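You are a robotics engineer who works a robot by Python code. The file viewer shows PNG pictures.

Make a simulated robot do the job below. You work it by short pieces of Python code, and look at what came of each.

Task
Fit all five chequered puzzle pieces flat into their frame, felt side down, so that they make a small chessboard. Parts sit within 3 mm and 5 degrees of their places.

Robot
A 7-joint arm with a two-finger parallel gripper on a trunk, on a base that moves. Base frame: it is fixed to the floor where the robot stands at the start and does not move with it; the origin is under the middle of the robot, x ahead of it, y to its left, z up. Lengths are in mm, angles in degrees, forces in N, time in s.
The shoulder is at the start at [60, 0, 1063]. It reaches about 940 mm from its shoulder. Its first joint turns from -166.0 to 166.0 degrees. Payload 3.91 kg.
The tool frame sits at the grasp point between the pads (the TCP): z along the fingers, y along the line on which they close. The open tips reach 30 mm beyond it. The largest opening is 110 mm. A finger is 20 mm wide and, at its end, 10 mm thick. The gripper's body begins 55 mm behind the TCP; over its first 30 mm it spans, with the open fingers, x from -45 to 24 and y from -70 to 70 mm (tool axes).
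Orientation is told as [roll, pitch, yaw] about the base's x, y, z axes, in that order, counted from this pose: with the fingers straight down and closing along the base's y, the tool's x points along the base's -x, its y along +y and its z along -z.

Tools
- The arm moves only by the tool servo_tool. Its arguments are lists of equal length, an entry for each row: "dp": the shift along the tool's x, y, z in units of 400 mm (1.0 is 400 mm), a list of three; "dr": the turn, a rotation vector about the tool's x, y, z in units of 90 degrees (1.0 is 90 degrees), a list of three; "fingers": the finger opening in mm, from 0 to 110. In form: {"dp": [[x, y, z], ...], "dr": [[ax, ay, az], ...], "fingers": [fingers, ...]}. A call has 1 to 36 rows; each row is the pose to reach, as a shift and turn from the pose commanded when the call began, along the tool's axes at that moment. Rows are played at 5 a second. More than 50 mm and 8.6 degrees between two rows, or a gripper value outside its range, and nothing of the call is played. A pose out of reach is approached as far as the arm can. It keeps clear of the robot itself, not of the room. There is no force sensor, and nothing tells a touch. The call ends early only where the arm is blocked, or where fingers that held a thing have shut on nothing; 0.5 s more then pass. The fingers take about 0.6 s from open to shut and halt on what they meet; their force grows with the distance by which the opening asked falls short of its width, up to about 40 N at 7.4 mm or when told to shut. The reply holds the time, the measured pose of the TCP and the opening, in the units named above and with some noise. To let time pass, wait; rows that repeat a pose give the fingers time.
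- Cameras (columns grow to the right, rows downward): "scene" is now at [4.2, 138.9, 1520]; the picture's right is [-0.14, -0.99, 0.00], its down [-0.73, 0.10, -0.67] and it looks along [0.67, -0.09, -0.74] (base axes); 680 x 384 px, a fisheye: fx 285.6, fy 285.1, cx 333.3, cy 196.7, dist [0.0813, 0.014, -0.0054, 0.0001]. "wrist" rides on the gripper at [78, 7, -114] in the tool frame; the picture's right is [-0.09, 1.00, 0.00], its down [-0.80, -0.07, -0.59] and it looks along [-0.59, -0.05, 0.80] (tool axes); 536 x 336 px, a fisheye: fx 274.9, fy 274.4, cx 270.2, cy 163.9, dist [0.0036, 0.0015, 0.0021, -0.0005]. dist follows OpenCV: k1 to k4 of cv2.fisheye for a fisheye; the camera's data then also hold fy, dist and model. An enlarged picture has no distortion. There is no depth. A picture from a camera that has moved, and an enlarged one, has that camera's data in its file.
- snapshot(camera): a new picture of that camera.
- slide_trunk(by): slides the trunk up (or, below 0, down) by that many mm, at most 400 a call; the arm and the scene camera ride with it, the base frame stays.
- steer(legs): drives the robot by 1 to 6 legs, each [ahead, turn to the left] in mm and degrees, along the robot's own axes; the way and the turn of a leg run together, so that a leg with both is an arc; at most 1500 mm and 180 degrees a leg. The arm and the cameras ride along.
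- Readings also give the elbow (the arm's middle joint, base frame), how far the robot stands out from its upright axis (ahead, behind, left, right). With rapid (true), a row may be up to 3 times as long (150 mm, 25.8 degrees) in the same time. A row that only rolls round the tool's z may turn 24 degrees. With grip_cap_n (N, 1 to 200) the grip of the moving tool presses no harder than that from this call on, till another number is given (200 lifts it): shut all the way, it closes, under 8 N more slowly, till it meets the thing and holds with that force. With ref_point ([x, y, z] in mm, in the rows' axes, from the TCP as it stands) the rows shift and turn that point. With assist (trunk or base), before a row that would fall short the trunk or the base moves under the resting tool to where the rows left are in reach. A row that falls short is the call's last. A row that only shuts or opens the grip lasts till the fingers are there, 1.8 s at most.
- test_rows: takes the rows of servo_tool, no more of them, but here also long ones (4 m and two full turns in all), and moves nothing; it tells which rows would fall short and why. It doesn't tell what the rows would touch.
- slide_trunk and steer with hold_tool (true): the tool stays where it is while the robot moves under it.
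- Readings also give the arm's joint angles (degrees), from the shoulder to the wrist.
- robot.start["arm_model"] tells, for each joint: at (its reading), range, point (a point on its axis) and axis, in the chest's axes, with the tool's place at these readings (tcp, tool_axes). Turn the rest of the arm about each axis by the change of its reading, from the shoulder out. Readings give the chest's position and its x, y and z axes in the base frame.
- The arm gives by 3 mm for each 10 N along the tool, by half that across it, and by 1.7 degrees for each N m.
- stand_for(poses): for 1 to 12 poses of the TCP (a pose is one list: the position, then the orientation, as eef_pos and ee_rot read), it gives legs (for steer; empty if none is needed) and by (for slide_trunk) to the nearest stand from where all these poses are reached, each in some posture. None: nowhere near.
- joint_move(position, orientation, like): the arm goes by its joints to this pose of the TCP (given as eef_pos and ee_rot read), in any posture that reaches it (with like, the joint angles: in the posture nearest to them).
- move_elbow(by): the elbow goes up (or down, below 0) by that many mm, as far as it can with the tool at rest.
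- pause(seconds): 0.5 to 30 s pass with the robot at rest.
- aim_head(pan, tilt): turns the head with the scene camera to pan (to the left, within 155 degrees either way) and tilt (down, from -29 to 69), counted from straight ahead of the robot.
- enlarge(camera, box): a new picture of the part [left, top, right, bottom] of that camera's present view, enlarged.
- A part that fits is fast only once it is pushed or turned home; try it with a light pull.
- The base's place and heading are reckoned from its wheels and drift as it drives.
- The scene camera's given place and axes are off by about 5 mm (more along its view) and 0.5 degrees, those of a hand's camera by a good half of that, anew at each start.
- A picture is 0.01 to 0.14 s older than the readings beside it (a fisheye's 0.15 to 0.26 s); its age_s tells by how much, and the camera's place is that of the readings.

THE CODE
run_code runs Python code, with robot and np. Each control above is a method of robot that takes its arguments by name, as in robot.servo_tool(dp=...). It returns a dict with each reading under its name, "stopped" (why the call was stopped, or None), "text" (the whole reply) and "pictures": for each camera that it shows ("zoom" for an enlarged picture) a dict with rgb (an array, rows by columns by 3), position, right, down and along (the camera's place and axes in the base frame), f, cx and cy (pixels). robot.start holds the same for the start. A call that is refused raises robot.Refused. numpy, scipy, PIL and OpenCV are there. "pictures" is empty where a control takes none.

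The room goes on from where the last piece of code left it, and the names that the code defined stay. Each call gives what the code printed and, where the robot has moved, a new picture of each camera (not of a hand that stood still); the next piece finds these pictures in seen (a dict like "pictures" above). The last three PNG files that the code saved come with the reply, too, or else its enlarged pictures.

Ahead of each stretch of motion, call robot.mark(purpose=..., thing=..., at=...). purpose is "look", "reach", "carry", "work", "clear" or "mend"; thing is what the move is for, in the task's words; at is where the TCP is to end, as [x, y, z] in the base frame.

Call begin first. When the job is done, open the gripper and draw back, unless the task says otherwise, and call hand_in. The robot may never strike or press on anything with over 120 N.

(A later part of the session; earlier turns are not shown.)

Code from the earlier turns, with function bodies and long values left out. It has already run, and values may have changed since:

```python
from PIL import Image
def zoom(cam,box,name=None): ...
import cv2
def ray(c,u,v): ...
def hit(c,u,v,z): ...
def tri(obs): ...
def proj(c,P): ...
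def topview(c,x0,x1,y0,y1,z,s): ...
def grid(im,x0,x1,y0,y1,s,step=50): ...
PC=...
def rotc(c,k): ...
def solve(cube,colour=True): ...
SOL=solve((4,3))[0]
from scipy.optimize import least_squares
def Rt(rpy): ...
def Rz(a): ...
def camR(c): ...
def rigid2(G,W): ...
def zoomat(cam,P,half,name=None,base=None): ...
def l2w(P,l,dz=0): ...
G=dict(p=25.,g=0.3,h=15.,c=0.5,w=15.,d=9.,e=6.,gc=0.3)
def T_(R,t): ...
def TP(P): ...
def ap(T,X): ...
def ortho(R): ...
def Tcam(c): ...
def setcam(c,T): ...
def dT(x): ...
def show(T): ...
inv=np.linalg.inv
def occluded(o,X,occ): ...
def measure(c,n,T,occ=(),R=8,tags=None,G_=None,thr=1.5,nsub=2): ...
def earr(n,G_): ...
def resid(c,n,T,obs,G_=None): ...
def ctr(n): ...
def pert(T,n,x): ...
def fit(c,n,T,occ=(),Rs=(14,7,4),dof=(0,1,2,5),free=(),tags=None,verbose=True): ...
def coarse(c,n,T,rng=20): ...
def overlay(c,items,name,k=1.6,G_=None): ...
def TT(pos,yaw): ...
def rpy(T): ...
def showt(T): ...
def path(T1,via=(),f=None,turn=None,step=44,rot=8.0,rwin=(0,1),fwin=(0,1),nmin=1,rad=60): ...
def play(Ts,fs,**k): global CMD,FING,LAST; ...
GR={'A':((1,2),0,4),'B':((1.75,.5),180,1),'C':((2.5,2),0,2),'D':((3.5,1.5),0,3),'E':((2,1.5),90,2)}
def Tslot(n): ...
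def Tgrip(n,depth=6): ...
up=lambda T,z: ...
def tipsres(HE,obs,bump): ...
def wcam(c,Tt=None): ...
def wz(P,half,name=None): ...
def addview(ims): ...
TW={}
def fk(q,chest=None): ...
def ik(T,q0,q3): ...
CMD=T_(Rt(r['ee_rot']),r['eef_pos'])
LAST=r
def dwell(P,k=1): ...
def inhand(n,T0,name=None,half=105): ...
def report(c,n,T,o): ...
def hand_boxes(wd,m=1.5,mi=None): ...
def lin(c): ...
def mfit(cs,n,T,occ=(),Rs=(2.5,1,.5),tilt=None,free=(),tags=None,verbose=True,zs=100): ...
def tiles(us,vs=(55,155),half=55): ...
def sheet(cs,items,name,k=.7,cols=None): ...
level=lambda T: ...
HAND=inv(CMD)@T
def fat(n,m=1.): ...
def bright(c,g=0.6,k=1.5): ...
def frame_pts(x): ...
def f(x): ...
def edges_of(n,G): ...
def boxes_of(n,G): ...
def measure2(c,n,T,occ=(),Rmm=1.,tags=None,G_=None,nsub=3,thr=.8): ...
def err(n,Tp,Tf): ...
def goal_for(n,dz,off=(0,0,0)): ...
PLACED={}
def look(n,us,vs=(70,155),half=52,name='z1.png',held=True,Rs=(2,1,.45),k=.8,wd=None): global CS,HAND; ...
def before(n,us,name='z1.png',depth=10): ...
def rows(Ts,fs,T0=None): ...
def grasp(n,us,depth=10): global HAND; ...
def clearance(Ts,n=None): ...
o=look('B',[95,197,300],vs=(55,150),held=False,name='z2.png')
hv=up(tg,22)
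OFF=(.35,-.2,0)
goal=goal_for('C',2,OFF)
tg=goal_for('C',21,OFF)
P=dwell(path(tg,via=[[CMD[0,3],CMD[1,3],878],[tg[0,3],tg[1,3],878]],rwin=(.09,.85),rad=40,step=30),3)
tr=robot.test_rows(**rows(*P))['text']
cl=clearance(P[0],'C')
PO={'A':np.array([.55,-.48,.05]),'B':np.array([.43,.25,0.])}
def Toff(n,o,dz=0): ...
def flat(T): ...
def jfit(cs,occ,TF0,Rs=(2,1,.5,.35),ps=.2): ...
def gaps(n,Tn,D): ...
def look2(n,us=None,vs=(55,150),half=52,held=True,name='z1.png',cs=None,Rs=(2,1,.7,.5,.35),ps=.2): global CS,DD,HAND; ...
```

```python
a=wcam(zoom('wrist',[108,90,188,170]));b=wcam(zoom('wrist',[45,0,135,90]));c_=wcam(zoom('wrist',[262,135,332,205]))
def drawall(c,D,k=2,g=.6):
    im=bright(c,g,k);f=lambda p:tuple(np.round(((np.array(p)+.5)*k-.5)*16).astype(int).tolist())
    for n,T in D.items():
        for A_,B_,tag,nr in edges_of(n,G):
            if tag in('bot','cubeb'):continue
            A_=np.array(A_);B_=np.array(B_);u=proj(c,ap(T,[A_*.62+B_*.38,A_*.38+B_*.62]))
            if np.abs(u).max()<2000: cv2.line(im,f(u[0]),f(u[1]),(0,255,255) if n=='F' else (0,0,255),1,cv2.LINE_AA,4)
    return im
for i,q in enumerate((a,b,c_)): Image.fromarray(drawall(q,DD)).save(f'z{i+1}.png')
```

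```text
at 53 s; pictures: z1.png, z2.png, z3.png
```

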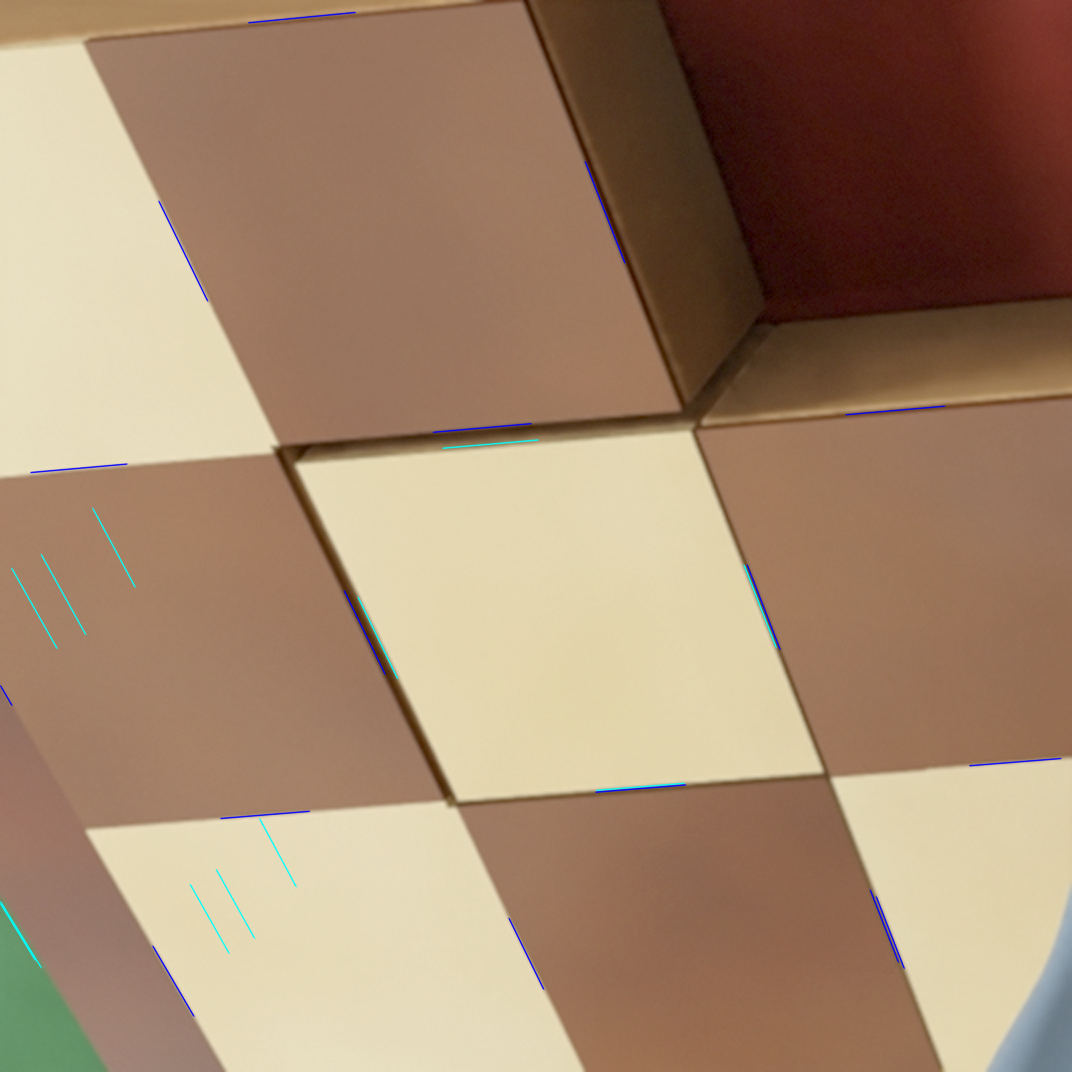

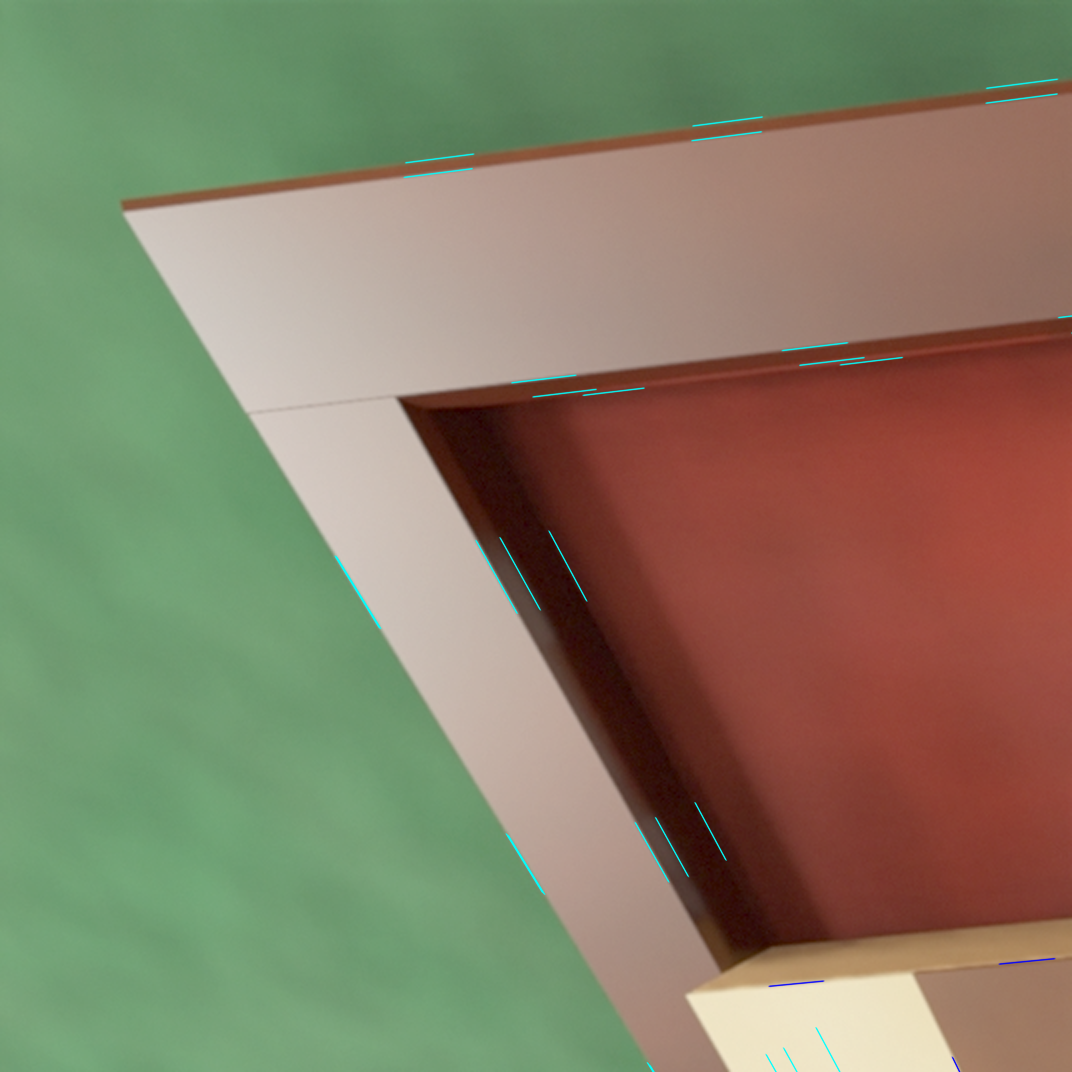

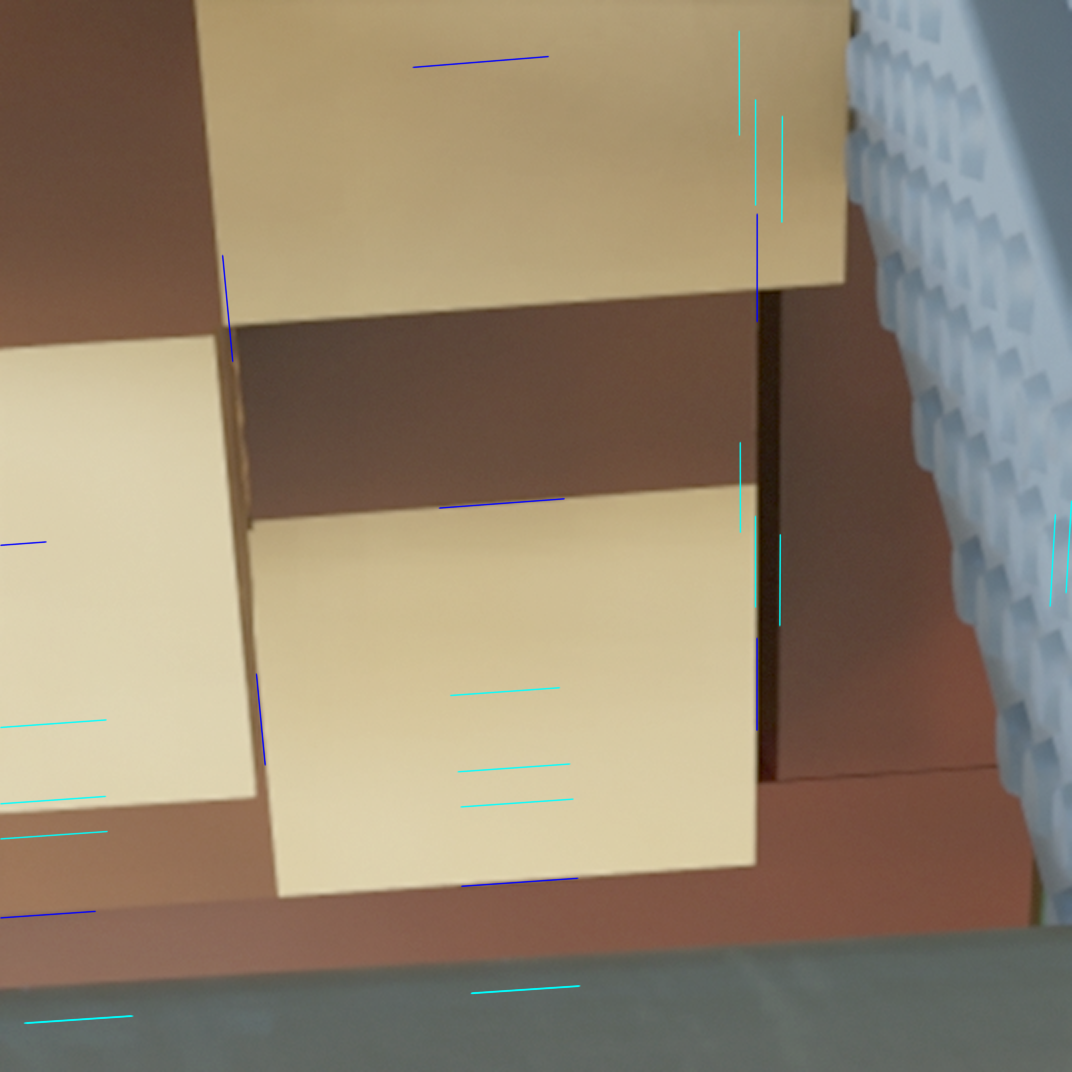

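```python
csC=CS+[a,b,c_]
occ=[(CMD,hand_boxes(48.7)),(CMD@HAND,fat('C',.5))]
Gs=dict(G)
for c0 in (.3,.5,.7):
  for e in (7.3,7.65,8.):
    G.update(e=e,c=c0,w=16.,k=1.);print('c',c0,'e',e);jfit(csC,occ,TW['F'],Rs=(.5,.35),ps=.5)
G.update(Gs)
```

```text
c 0.3 e 7.3
F [602.12  34.45 797.89   0.25  -0.13 -63.66] dz -0.07 {'F': 134, 'A': 98, 'B': 32} cost/n 0.43
  placed A [ 0.08 -0.35  0.26]
  placed B [0.36 0.04 0.06]
c 0.3 e 7.65
F [601.97  34.29 797.88   0.13  -0.1  -63.58] dz -0.03 {'F': 134, 'A': 98, 'B': 32} cost/n 0.40
  placed A [ 0.06 -0.42  0.12]
  placed B [0.47 0.08 0.02]
c 0.3 e 8.0
F [601.8   34.07 797.91   0.03  -0.05 -63.48] dz 0.09 {'F': 137, 'A': 99, 'B': 32} cost/n 0.35
  placed A [-0.05 -0.51 -0.03]
  placed B [ 0.61  0.08 -0.01]
c 0.5 e 7.3
F [602.24  34.36 797.55   0.4   -0.09 -63.65] dz -0.03 {'F': 134, 'A': 98, 'B': 32} cost/n 0.47
  placed A [ 0.04 -0.35  0.32]
  placed B [0.25 0.01 0.11]
c 0.5 e 7.65
F [602.12  34.24 797.52   0.27  -0.08 -63.59] dz 0.01 {'F': 136, 'A': 98, 'B': 32} cost/n 0.42
  placed A [ 0.02 -0.4   0.2 ]
  placed B [0.33 0.05 0.07]
c 0.5 e 8.0
F [602.03  34.16 797.42   0.12  -0.11 -63.55] dz 0.03 {'F': 141, 'A': 99, 'B': 32} cost/n 0.36
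  placed A [ 0.   -0.46  0.09]
  placed B [ 0.39  0.1  -0.02]
c 0.7 e 7.3
F [602.43  34.31 797.22   0.52  -0.06 -63.66] dz 0.04 {'F': 140, 'A': 98, 'B': 32} cost/n 0.51
  placed A [-0.   -0.38  0.4 ]
  placed B [ 0.13 -0.06  0.17]
c 0.7 e 7.65
F [602.35  34.23 797.18   0.37  -0.05 -63.62] dz 0.09 {'F': 140, 'A': 98, 'B': 32} cost/n 0.44
  placed A [-0.04 -0.45  0.27]
  placed B [ 0.18 -0.06  0.13]
c 0.7 e 8.0
F [602.28  34.16 797.08   0.23  -0.08 -63.58] dz 0.13 {'F': 140, 'A': 99, 'B': 32} cost/n 0.37
  placed A [-0.06 -0.52  0.16]
  placed B [ 0.23 -0.02  0.05]
at 53 s; pictures: none, as the robot has not moved
```

```python
PO['A']=np.array([.25,-.47,.05]);PO['B']=np.array([.45,.15,0])
r=play([goal_for('C',z,(.38,-.3,-.03)) for z in (19.5,18,18,18)],[0]*4)
look2('C',[105,205,305])
```

```text
rows 4 stopped None t 53.5 
 cmd [689.46  49.44 843.65   0.     0.    26.31] 
 got [690.2, 49.9, 844.0] [0.2, -0.3, 26.4] grip 48.7 
 q [-13.7, 31.7, -7.3, 129.3, 12.4, 19.4, -30.4] elbow [536.6, 47.5, 1367.3] chest [251.2, 0.5, 1062.3]
  in hand [ -0.68  -0.27 -10.24  -0.28  -0.19  -0.04]
F [601.14  34.62 797.23   0.07  -0.08 -63.78] dz 0.04 {'F': 71, 'A': 64, 'B': 20} cost/n 0.33
  placed A [-0.03 -0.44  0.1 ]
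  placed B [ 0.5  -0.    0.13]
  ERR C [ 0.91  0.36 18.46  0.12  0.36  0.13]
  gaps {((-1, 0), 'B'): 0.81, ((-1, 0), 'wall'): 1.47, ((0, 1), 'B'): 0.15, ((1, 0), 'B'): 0.39}
at 54 s; pictures: scene, wrist, z1.png
```

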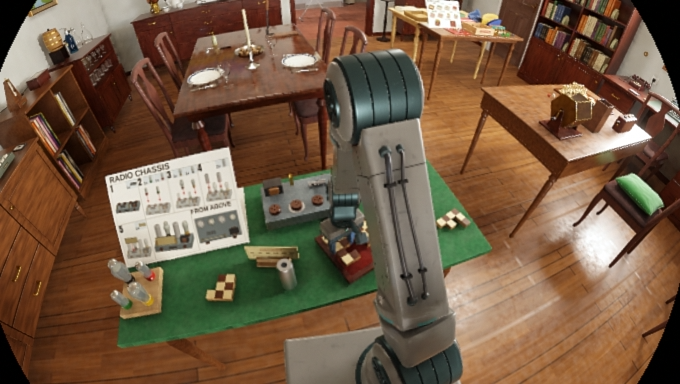

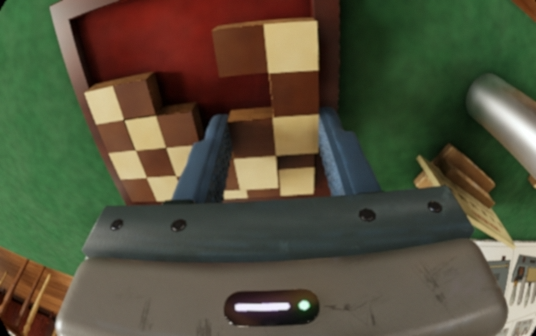

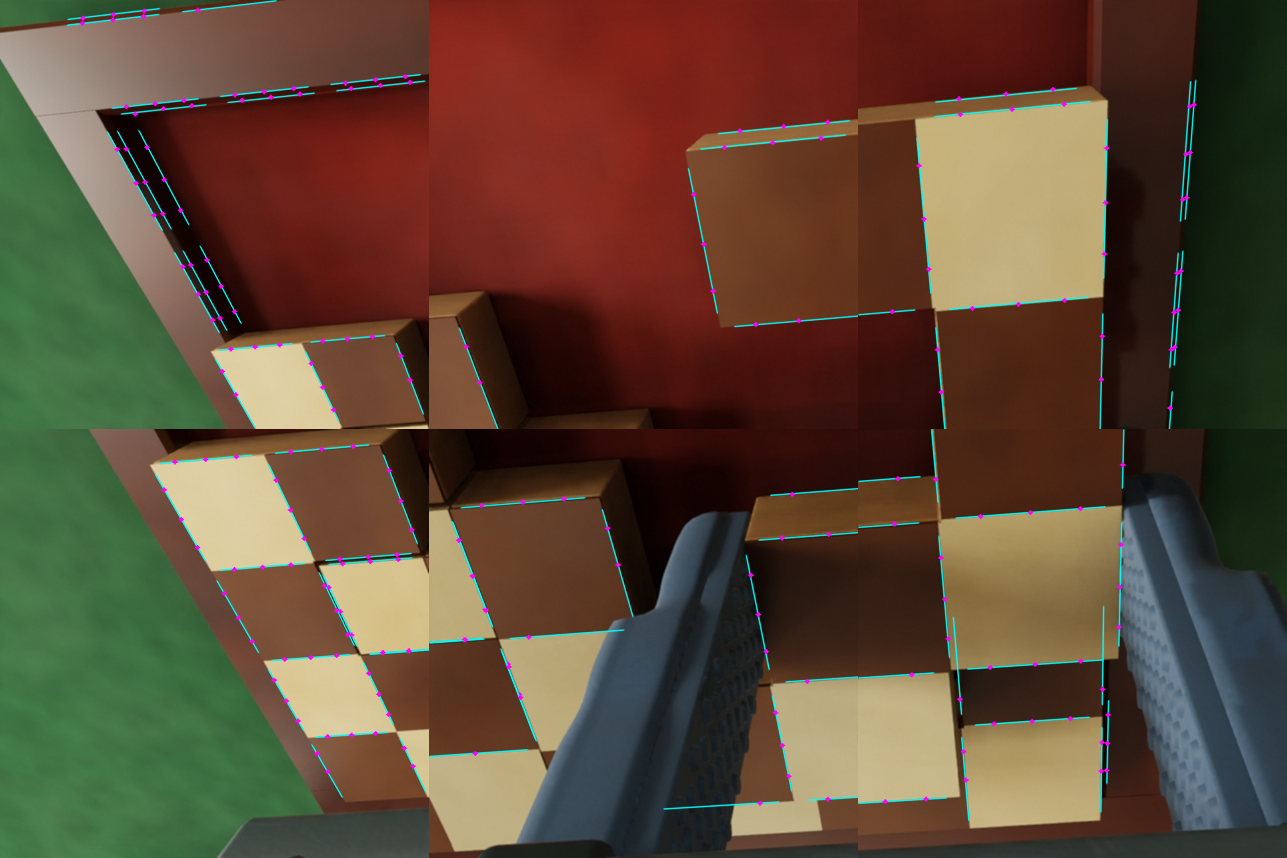

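```python
r=play([goal_for('C',z,(.68,-.25,.1)) for z in (17.5,16.3,14.8,13,11,11,11)],[0]*7)
look2('C',[100,205,310])
```

```text
rows 7 stopped None t 55.0 
 cmd [688.84  49.27 836.19   0.     0.    26.28] 
 got [690.2, 50.0, 837.8] [0.2, -0.3, 26.4] grip 48.7 
 q [-13.4, 32.8, -6.8, 129.3, 12.7, 18.3, -30.6] elbow [540.4, 47.6, 1362.7] chest [251.2, 0.5, 1062.3]
  in hand [ -0.71  -0.28 -10.22  -0.29  -0.21  -0.05]
F [600.91  34.21 796.91   0.07  -0.14 -63.81] dz -0.02 {'F': 75, 'A': 60, 'B': 15} cost/n 0.30
  placed A [ 0.02 -0.4   0.12]
  placed B [0.43 0.11 0.03]
  ERR C [ 0.49  0.15 11.26  0.14  0.43  0.14]
  gaps {((-1, 0), 'B'): 0.43, ((-1, 0), 'wall'): 1.03, ((0, 1), 'B'): 0.43, ((1, 0), 'B'): 0.72}
at 55 s; pictures: scene, wrist, z1.png
```

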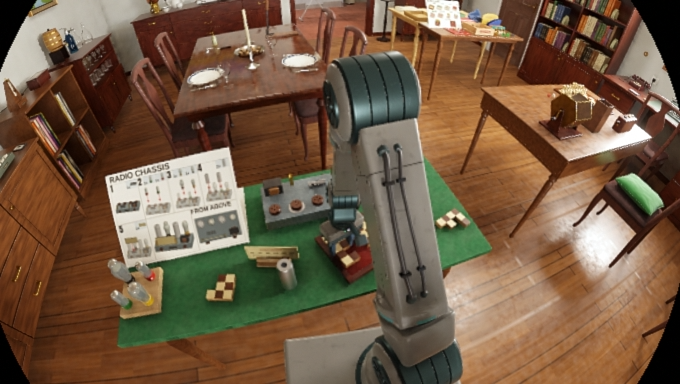

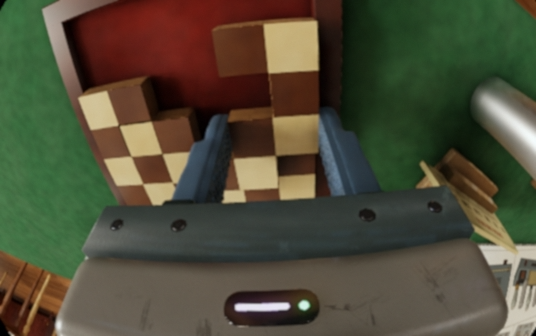

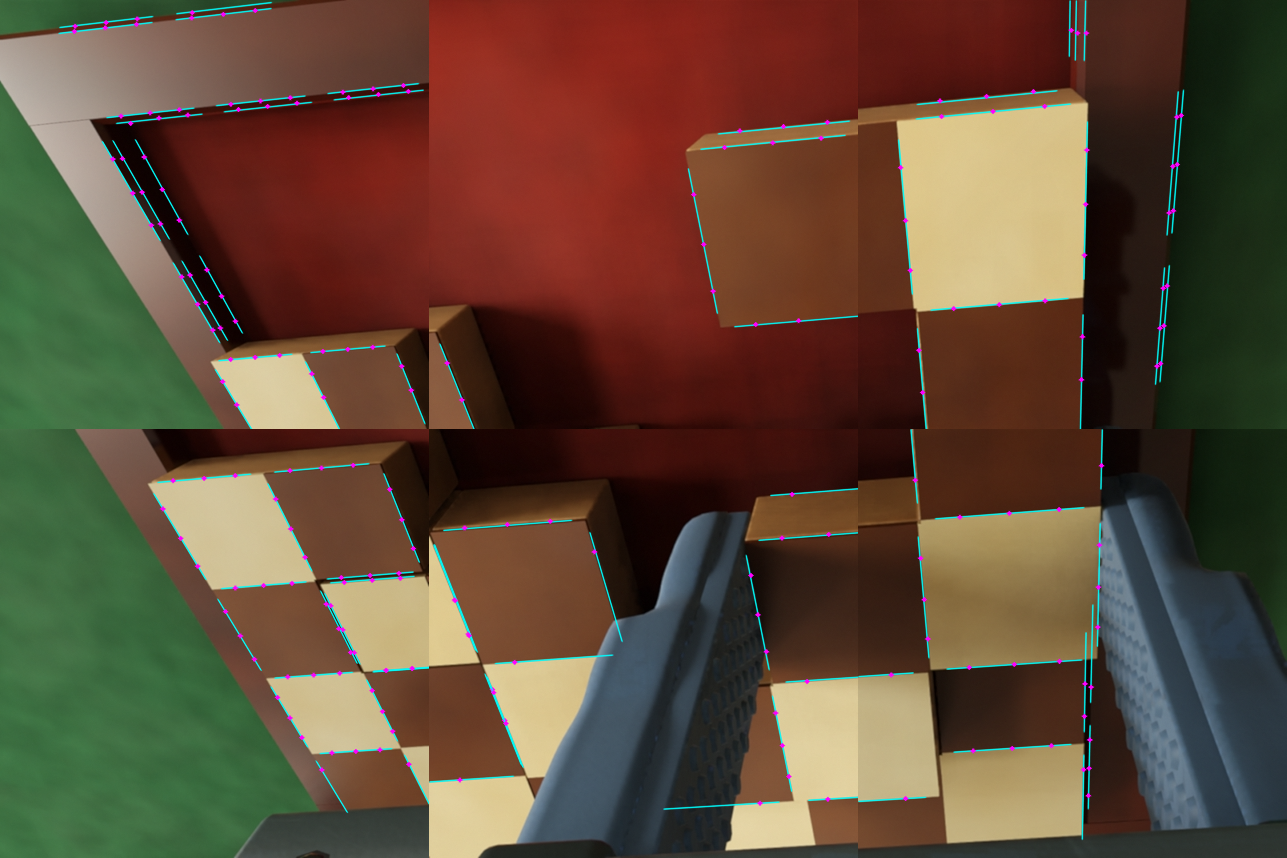

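```python
r=play([goal_for('C',z,(u,.15,y)) for z,u,y in ((9.5,.3,.08),(7,.1,.04),(4.7,-.05,0),(3.2,-.1,0),(3.2,-.1,0),(3.2,-.1,0))],[0]*6)
look2('C',[95,203,310])
```

```text
rows 6 stopped None t 56.3 
 cmd [688.64  49.66 828.12   0.     0.    26.14] 
 got [688.4, 50.5, 829.0] [0.2, -0.3, 26.4] grip 48.7 
 q [-13.0, 34.0, -6.3, 129.3, 12.9, 17.1, -30.8] elbow [549.1, 51.8, 1354.3] chest [251.2, 0.5, 1062.3]
  in hand [ -0.72  -0.3  -10.17  -0.31  -0.23  -0.03]
F [601.1   34.33 797.33  -0.01  -0.14 -63.89] dz 0.04 {'F': 116, 'A': 55, 'B': 13} cost/n 0.27
  placed A [ 0.14 -0.46  0.  ]
  placed B [ 0.24  0.18 -0.05]
  ERR C [-0.07 -0.06  2.83  0.24  0.46  0.06]
  gaps {((-1, 0), 'B'): 0.12, ((-1, 0), 'wall'): 0.49, ((0, 1), 'B'): 0.72, ((1, 0), 'B'): 1.04}
at 56 s; pictures: scene, wrist, z1.png
```

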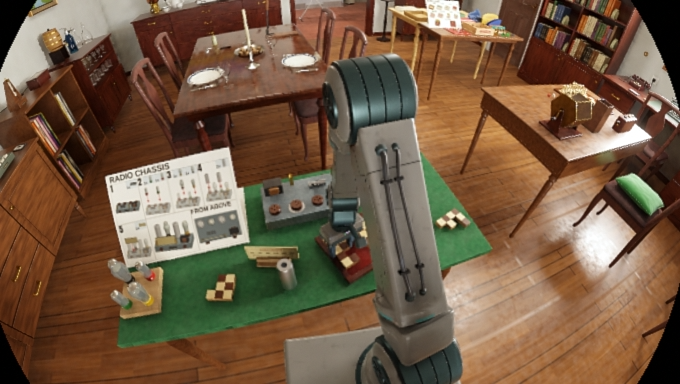

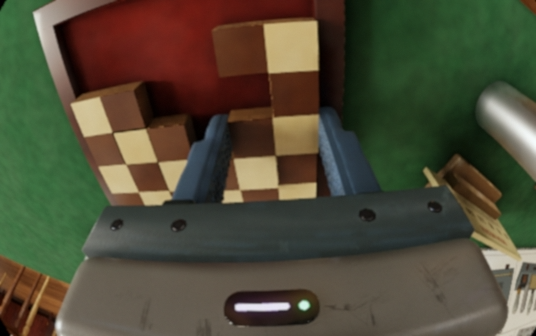

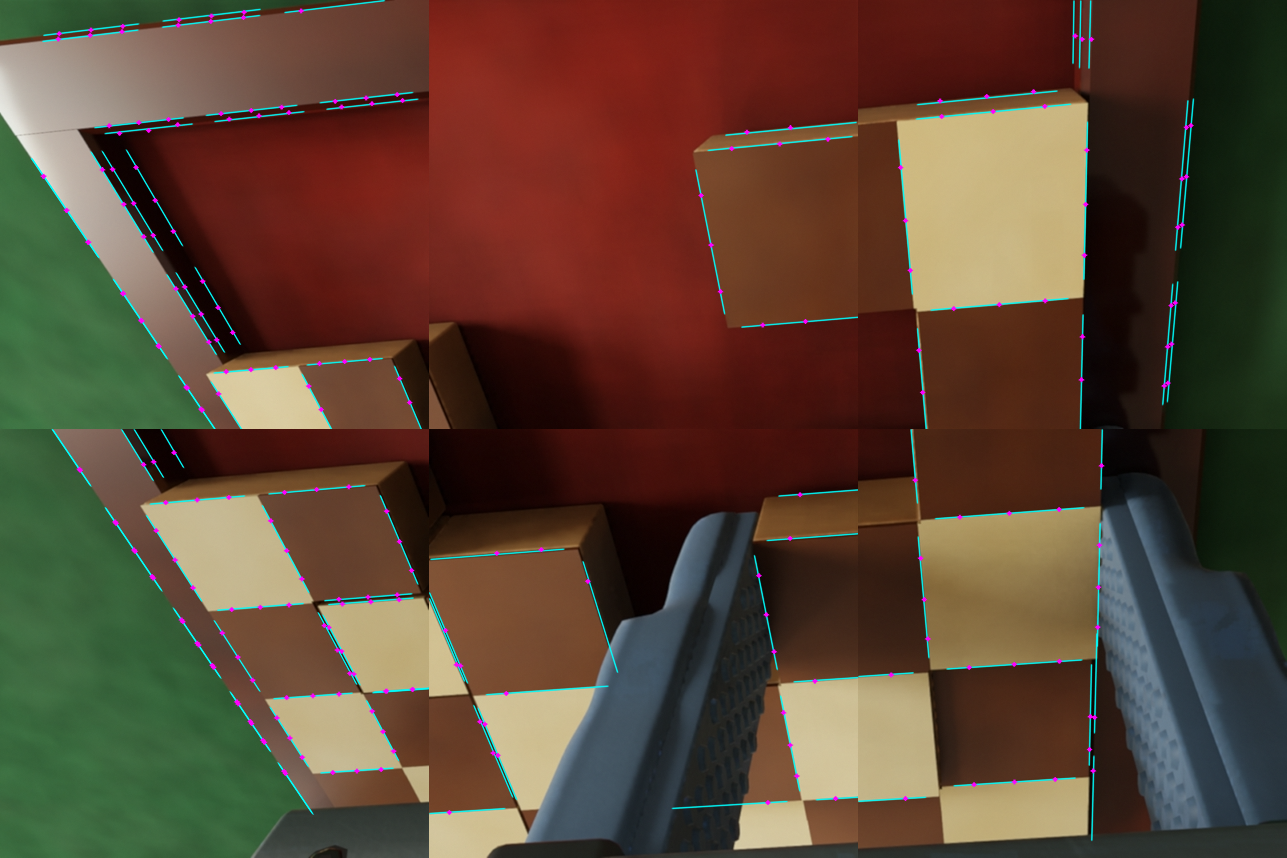

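```python
robot.mark(purpose='clear',thing='third chequered puzzle piece',at=up(CMD,35)[:3,3].round().tolist())
PO['C']=np.array([-.1,0,.05]);PO['B']=np.array([.3,.15,0]);PO['A']=np.array([.2,-.46,.03])
r=play([CMD.copy()]*2,[57]*2)
look2('C',[95,203,310],held=False,name='z2.png')
mfit(CS,'C',DD['C'],[(CMD,hand_boxes(57))],tilt=2,Rs=(1,.4),tags=('int','top'));print(show(DD['C']))
for m in PO: PO[m]=err(m,DD[m],DD['F'])[[0,1,5]]
GR['D']=((3.47,1.5),0,3)
TW['D']=TP([680.8,-310.9,796.0,-64.3])
tg=TW['D']@Tgrip('D',10);hv=up(tg,22)
P=dwell(path(hv,via=[[CMD[0,3],CMD[1,3],875],[tg[0,3],tg[1,3],875]],f=89,rwin=(.1,.85),fwin=(.12,.7),rad=40,step=38),2)
tr=robot.test_rows(**rows(*P))['text'];cl=clearance(P[0]);print(tr,len(P[0]),cl)
if tr.startswith('every') and cl>20:
    robot.mark(purpose='reach',thing='fourth chequered puzzle piece',at=tg[:3,3].round().tolist())
    r=play(*P)
    before('D',[235,310])
```

```text
rows 2 stopped None t 57.1 
 cmd [688.64  49.66 828.12   0.     0.    26.14] 
 got [688.4, 50.8, 828.5] [0.2, -0.3, 26.4] grip 57.4 
 q [-13.0, 34.1, -6.2, 129.3, 12.9, 17.0, -30.8] elbow [550.8, 53.0, 1357.0] chest [251.2, 0.5, 1062.3]
F [601.04  34.05 797.77  -0.02  -0.12 -63.89] dz 0.03 {'F': 127, 'A': 53, 'B': 19, 'C': 50} cost/n 0.41
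  placed A [ 0.12 -0.45  0.01]
  placed B [ 0.43  0.21 -0.03]
  placed C [-0.22 -0.04 -0.05]
C [656.35 -22.02 805.46   0.    -0.17  26.04] n 50 med 0.035 {} sd [0.04 0.03 0.09 0.17 0.08 0.04]
[656.31 -22.07 805.94  -0.12   0.02  26.06]
every row is in reach 19 79.48336682982833
rows 19 stopped None t 61.0 
 cmd [ 752.21 -372.81  838.      0.      0.    -64.3 ] 
 got [752.3, -373.4, 838.3] [-0.1, 0.4, -64.0] grip 88.4 
 q [20.3, 54.4, -30.7, 88.0, 34.3, 47.5, -0.1] elbow [612.2, -132.6, 1257.9] chest [251.0, 0.3, 1061.9]
D [ 682.78 -310.01  796.14    0.     -0.    -64.65] n 74 med 0.030 {} sd [0.03 0.04 0.08 0.   0.   0.03]
  grip offset [-0.28  1.63 21.86 -0.   -0.    0.35]
at 61 s; pictures: scene, wrist, z2.png, z1.png
```

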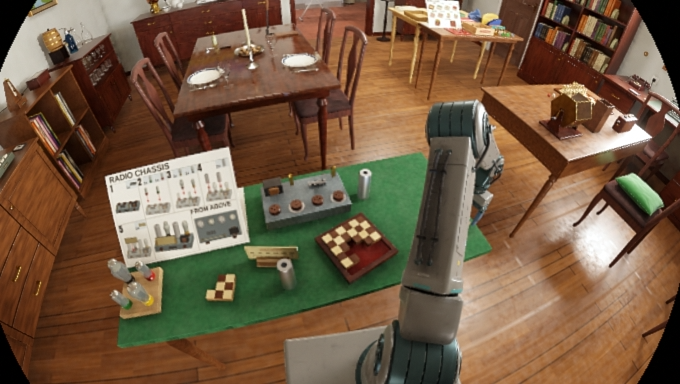

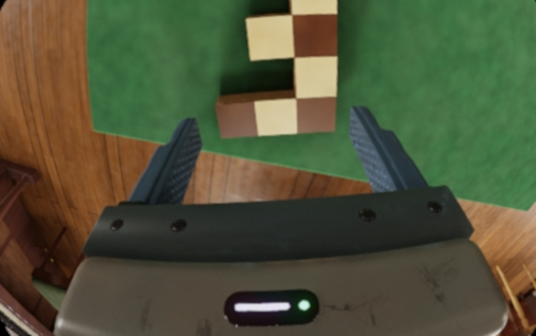

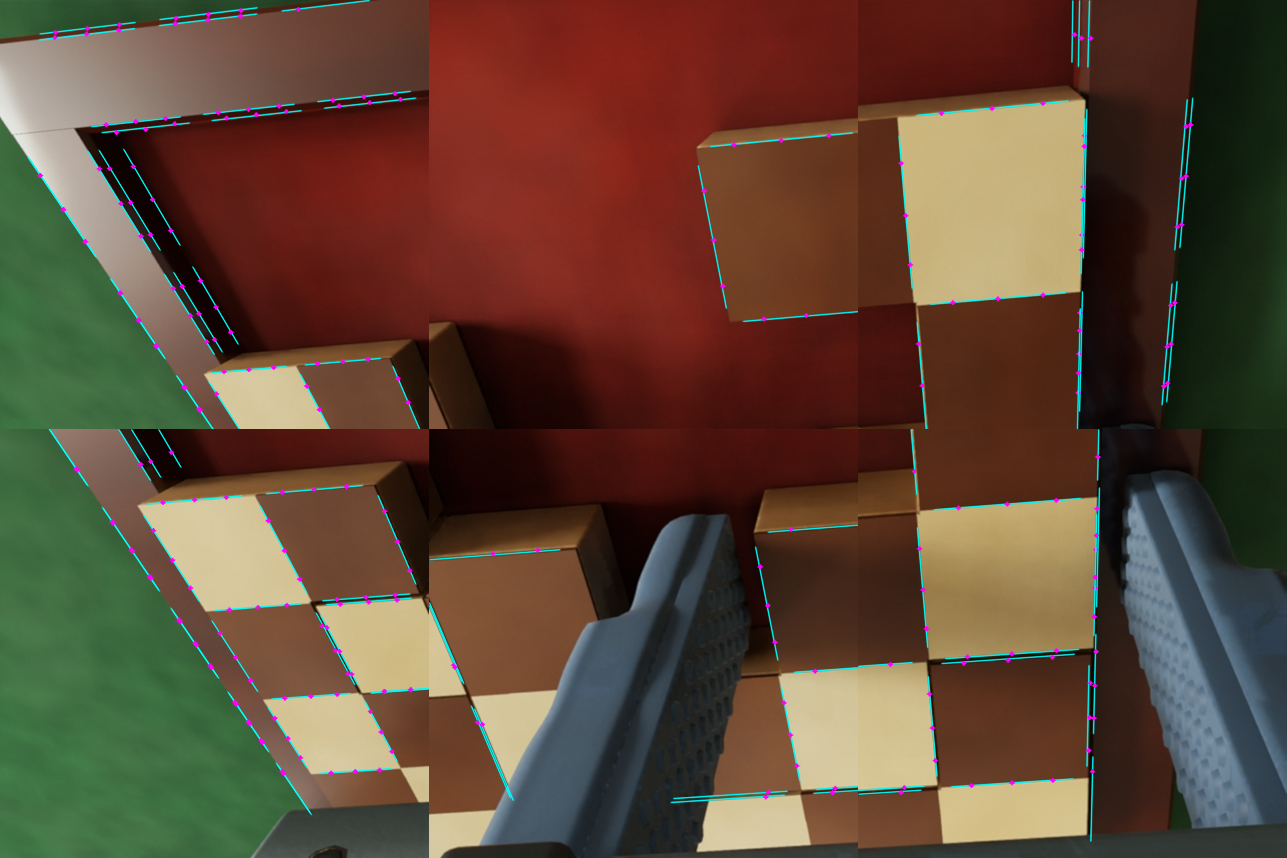

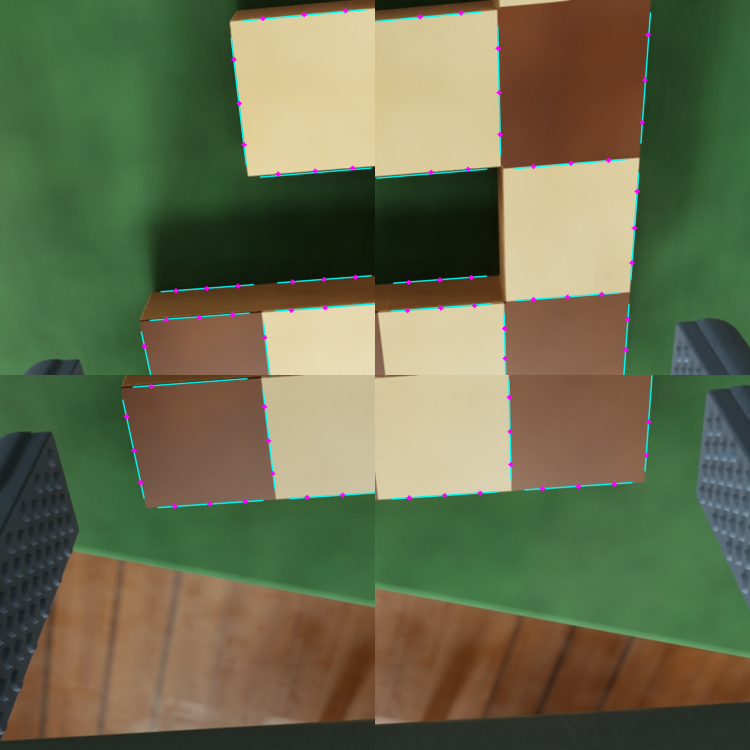

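```python
grasp('D',[240,310],10.3)
assert LAST['stopped'] is None and 72<LAST['grip_width']<75
OFF=(-.15,0,0)
goal=goal_for('D',2,OFF)
robot.mark(purpose='carry',thing='fourth chequered puzzle piece',at=goal[:3,3].round().tolist())
t_=up(CMD,22);t_[1,3]+=5
r=play(*dwell(path(t_,step=15),1))
cs=tiles([240,310],(55,130),52);T,O,_=mfit(cs,'D',CMD@HAND,[(CMD,hand_boxes(LAST['grip_width'],mi=-.8))],Rs=(3,1.5,.5),tilt=3);sheet(cs,[('D',T,O)],'z1.png',.7)
HAND=inv(CMD)@T;print('  in hand',show(HAND@Tgrip('D',0)))
```

```text
rows 5 stopped None t 62.9 
 cmd [ 753.8  -372.36  815.84    0.      0.    -64.65] 
 got [753.2, -370.5, 815.6] [-0.2, 0.4, -64.5] grip 73.7 
 q [20.9, 56.6, -29.5, 87.7, 35.3, 45.7, -0.1] elbow [616.6, -136.7, 1246.9] chest [251.2, 0.3, 1061.9]
D [ 683.07 -310.55  795.22    0.08   -0.67  -64.74] n 96 med 0.028 {} sd [0.02 0.03 0.09 0.09 0.11 0.03]
  in hand [ -0.32  -0.14 -10.45  -0.08  -0.67   0.09]
rows 4 stopped None t 63.8 
 cmd [ 753.8  -367.36  837.84    0.      0.    -64.65] 
 got [753.8, -366.9, 837.5] [-0.1, 0.4, -64.5] grip 73.7 
 q [19.7, 54.1, -30.5, 88.6, 34.2, 47.1, 0.9] elbow [609.4, -130.5, 1257.0] chest [251.2, 0.3, 1061.9]
D [ 683.03 -305.55  817.01    0.09   -0.79  -64.72] n 79 med 0.025 {} sd [0.02 0.03 0.09 0.09 0.1  0.03]
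  in hand [ -0.21  -0.15 -10.42  -0.09  -0.79   0.07]
at 64 s; pictures: scene, wrist, z1.png
```

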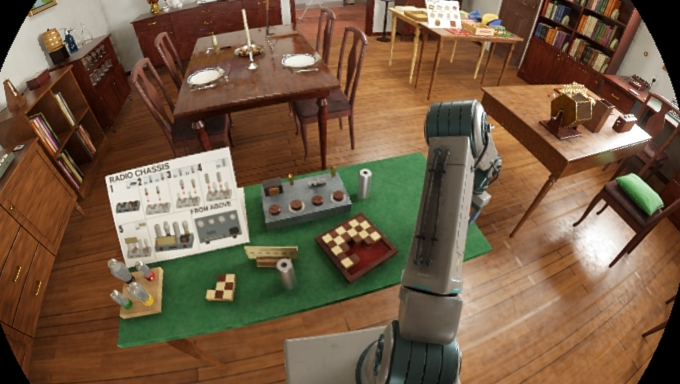

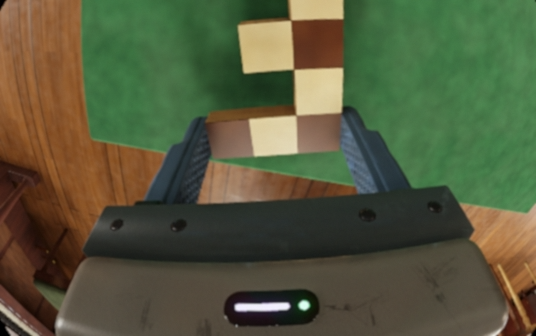

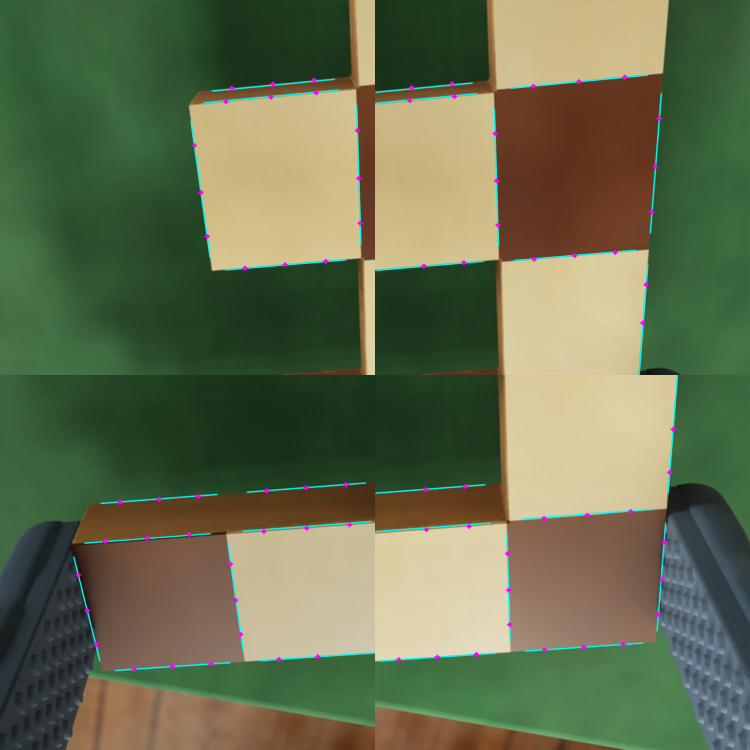

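```python
tg=goal_for('D',21,OFF);print(showt(tg))
P=dwell(path(tg,via=[[750,-345,878],[tg[0,3],tg[1,3],878]],rwin=(.02,.85),rad=40,step=30),3)
tr=robot.test_rows(**rows(*P))['text'];cl=clearance(P[0],'D');print(tr,len(P[0]),cl)
if tr.startswith('every') and cl>20:
    r=play(*P)
    look2('D',[235,335,435],Rs=(3,2,1,.7,.5,.35))
```

```text
[ 630.16    6.67  846.8     0.      0.   -153.82]
every row is in reach 20 99.98672164393571
rows 20 stopped None t 67.9 
 cmd [ 630.16    6.67  846.8     0.      0.   -153.82] 
 got [629.9, 6.9, 847.4] [-0.2, 0.0, -153.7] grip 73.7 
 q [-42.3, 36.5, -46.3, 140.5, 66.0, 28.4, 92.9] elbow [515.2, 143.4, 1354.6] chest [251.2, 0.5, 1062.2]
  in hand [ -0.28  -0.16 -10.34  -0.11  -0.65   0.1 ]
F [602.05  34.37 797.73  -0.17  -0.07 -63.95] dz 0.03 {'F': 56, 'A': 29, 'B': 5, 'C': 32} cost/n 0.25
  placed A [ 0.06 -0.37 -0.03]
  placed B [ 0.61  0.12 -0.  ]
  placed C [-0.17 -0.2   0.13]
  ERR D [-0.35 -0.86 21.17 -0.49 -0.04  0.03]
  gaps {((-1, 0), 'C'): 0.33, ((-1, 0), 'wall'): 0.37, ((0, -1), 'C'): -0.23, ((0, -1), 'wall'): -0.31, ((0, 1), 'C'): 1.35, ((1, 0), 'B'): 1.57}
at 68 s; pictures: scene, wrist, z1.png
```

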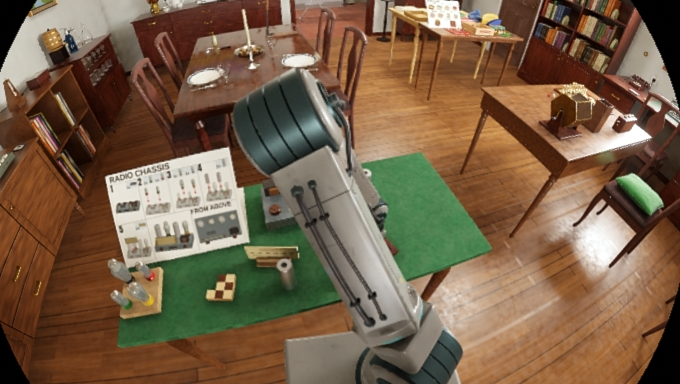

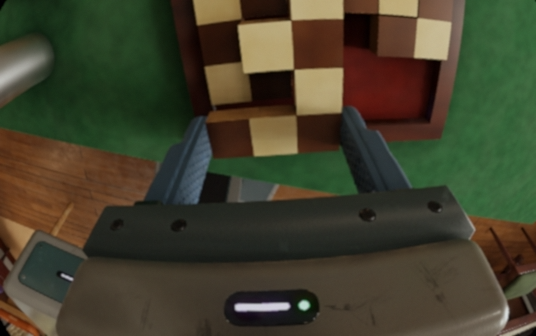

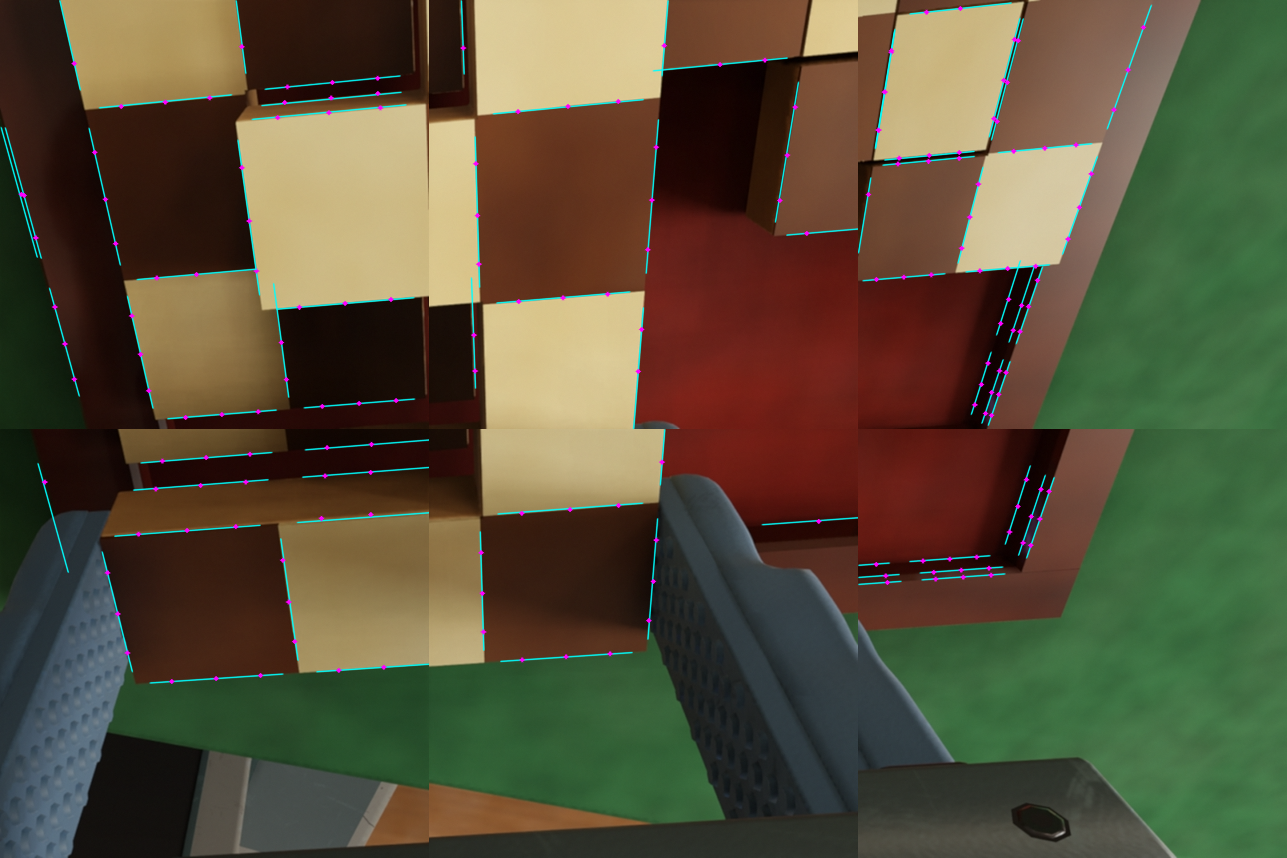

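```python
PO['C']=np.array([-.2,-.12,.05]);PO['B']=np.array([.45,.15,0]);PO['A']=np.array([.1,-.42,0])
r=play([goal_for('D',z,(.05,-.35,.08)) for z in (19.5,18.2,18.2,18.2)],[0]*4)
look2('D',[225,325,420],vs=(55,130))
```

```text
rows 4 stopped None t 68.8 
 cmd [ 630.89    6.56  843.82    0.      0.   -153.78] 
 got [632.1, 7.8, 844.5] [-0.2, 0.0, -153.7] grip 73.7 
 q [-41.9, 37.0, -45.8, 140.2, 66.5, 28.3, 92.5] elbow [516.0, 145.2, 1349.8] chest [251.1, 0.5, 1062.2]
  in hand [ -0.2   -0.2  -10.38  -0.18  -0.75   0.07]
F [601.2   34.18 797.07  -0.16  -0.18 -63.94] dz -0.05 {'F': 60, 'A': 31, 'B': 6, 'C': 33} cost/n 0.31
  placed A [ 0.1  -0.37 -0.02]
  placed B [0.66 0.1  0.03]
  placed C [-0.23 -0.27  0.12]
  ERR D [ 0.29  0.64 18.77 -0.59 -0.01  0.1 ]
  gaps {((-1, 0), 'C'): 1.04, ((-1, 0), 'wall'): 1.02, ((0, -1), 'C'): 1.32, ((0, -1), 'wall'): 1.11, ((0, 1), 'C'): -0.14, ((1, 0), 'B'): 1.06}
at 69 s; pictures: scene, wrist, z1.png
```

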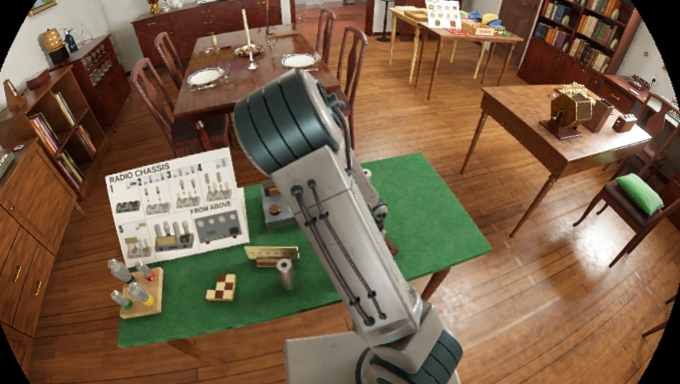

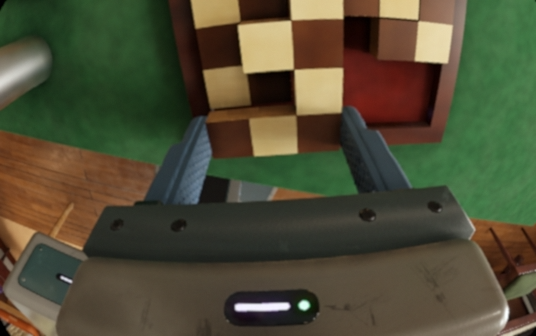

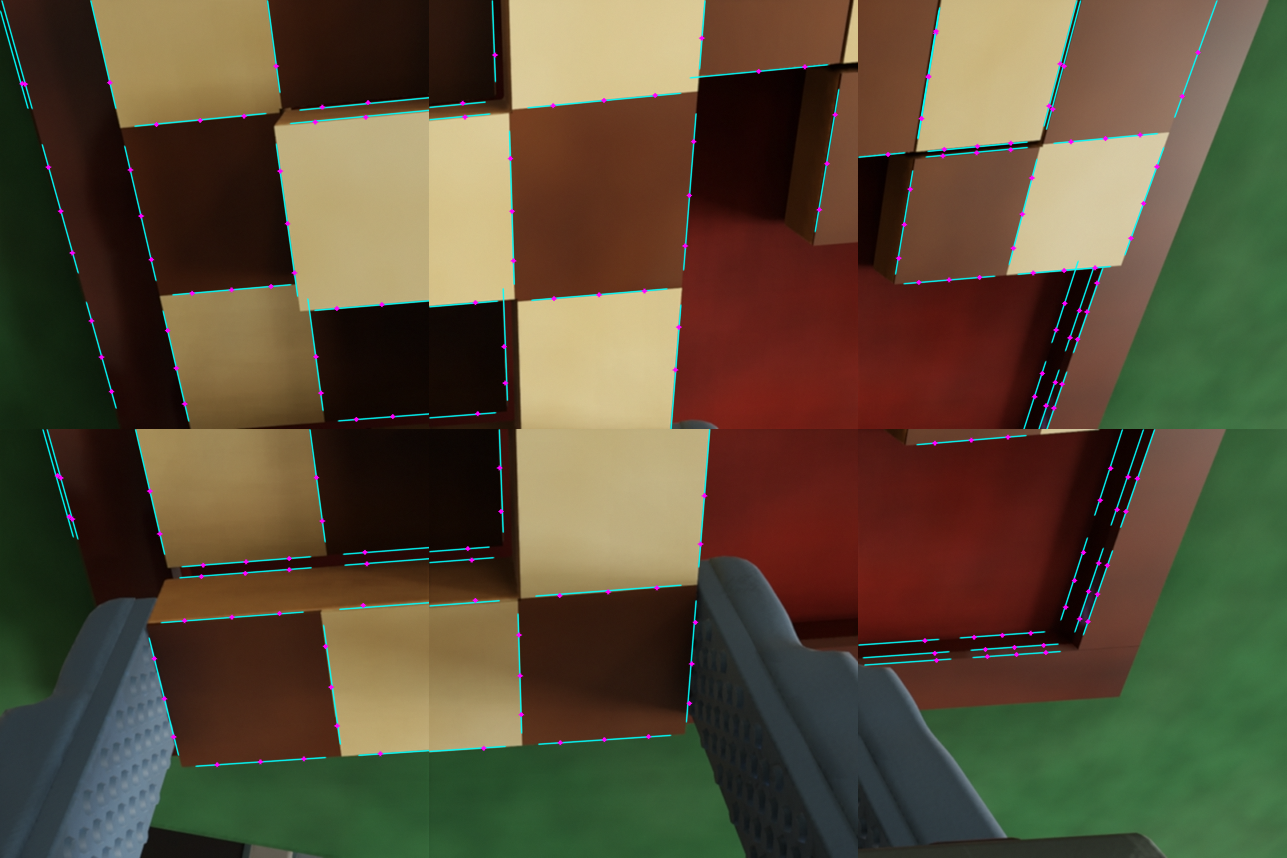

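```python
r=play([goal_for('D',z,(.2,-.2,.1)) for z in (17.8,17,17,17)],[0]*4)
look2('D',[225,325,420],vs=(55,130))
```

```text
rows 4 stopped None t 69.7 
 cmd [ 630.24    6.33  842.05    0.      0.   -153.77] 
 got [629.8, 6.8, 843.6] [-0.2, 0.0, -153.7] grip 73.7 
 q [-41.5, 37.0, -45.3, 140.4, 67.2, 28.0, 91.8] elbow [516.0, 145.1, 1348.9] chest [251.2, 0.4, 1062.2]
  in hand [ -0.19  -0.21 -10.38  -0.19  -0.76   0.07]
F [601.84  33.79 797.13  -0.25  -0.14 -63.9 ] dz 0.01 {'F': 59, 'A': 29, 'B': 5, 'C': 30} cost/n 0.27
  placed A [ 0.07 -0.37 -0.04]
  placed B [0.62 0.1  0.03]
  placed C [-0.24 -0.21  0.16]
  ERR D [-0.43 -0.52 17.05 -0.51 -0.06  0.07]
  gaps {((-1, 0), 'C'): 0.3, ((-1, 0), 'wall'): 0.3, ((0, -1), 'C'): 0.11, ((0, -1), 'wall'): -0.01, ((0, 1), 'C'): 1.01, ((1, 0), 'B'): 1.71}
at 70 s; pictures: scene, wrist, z1.png
```

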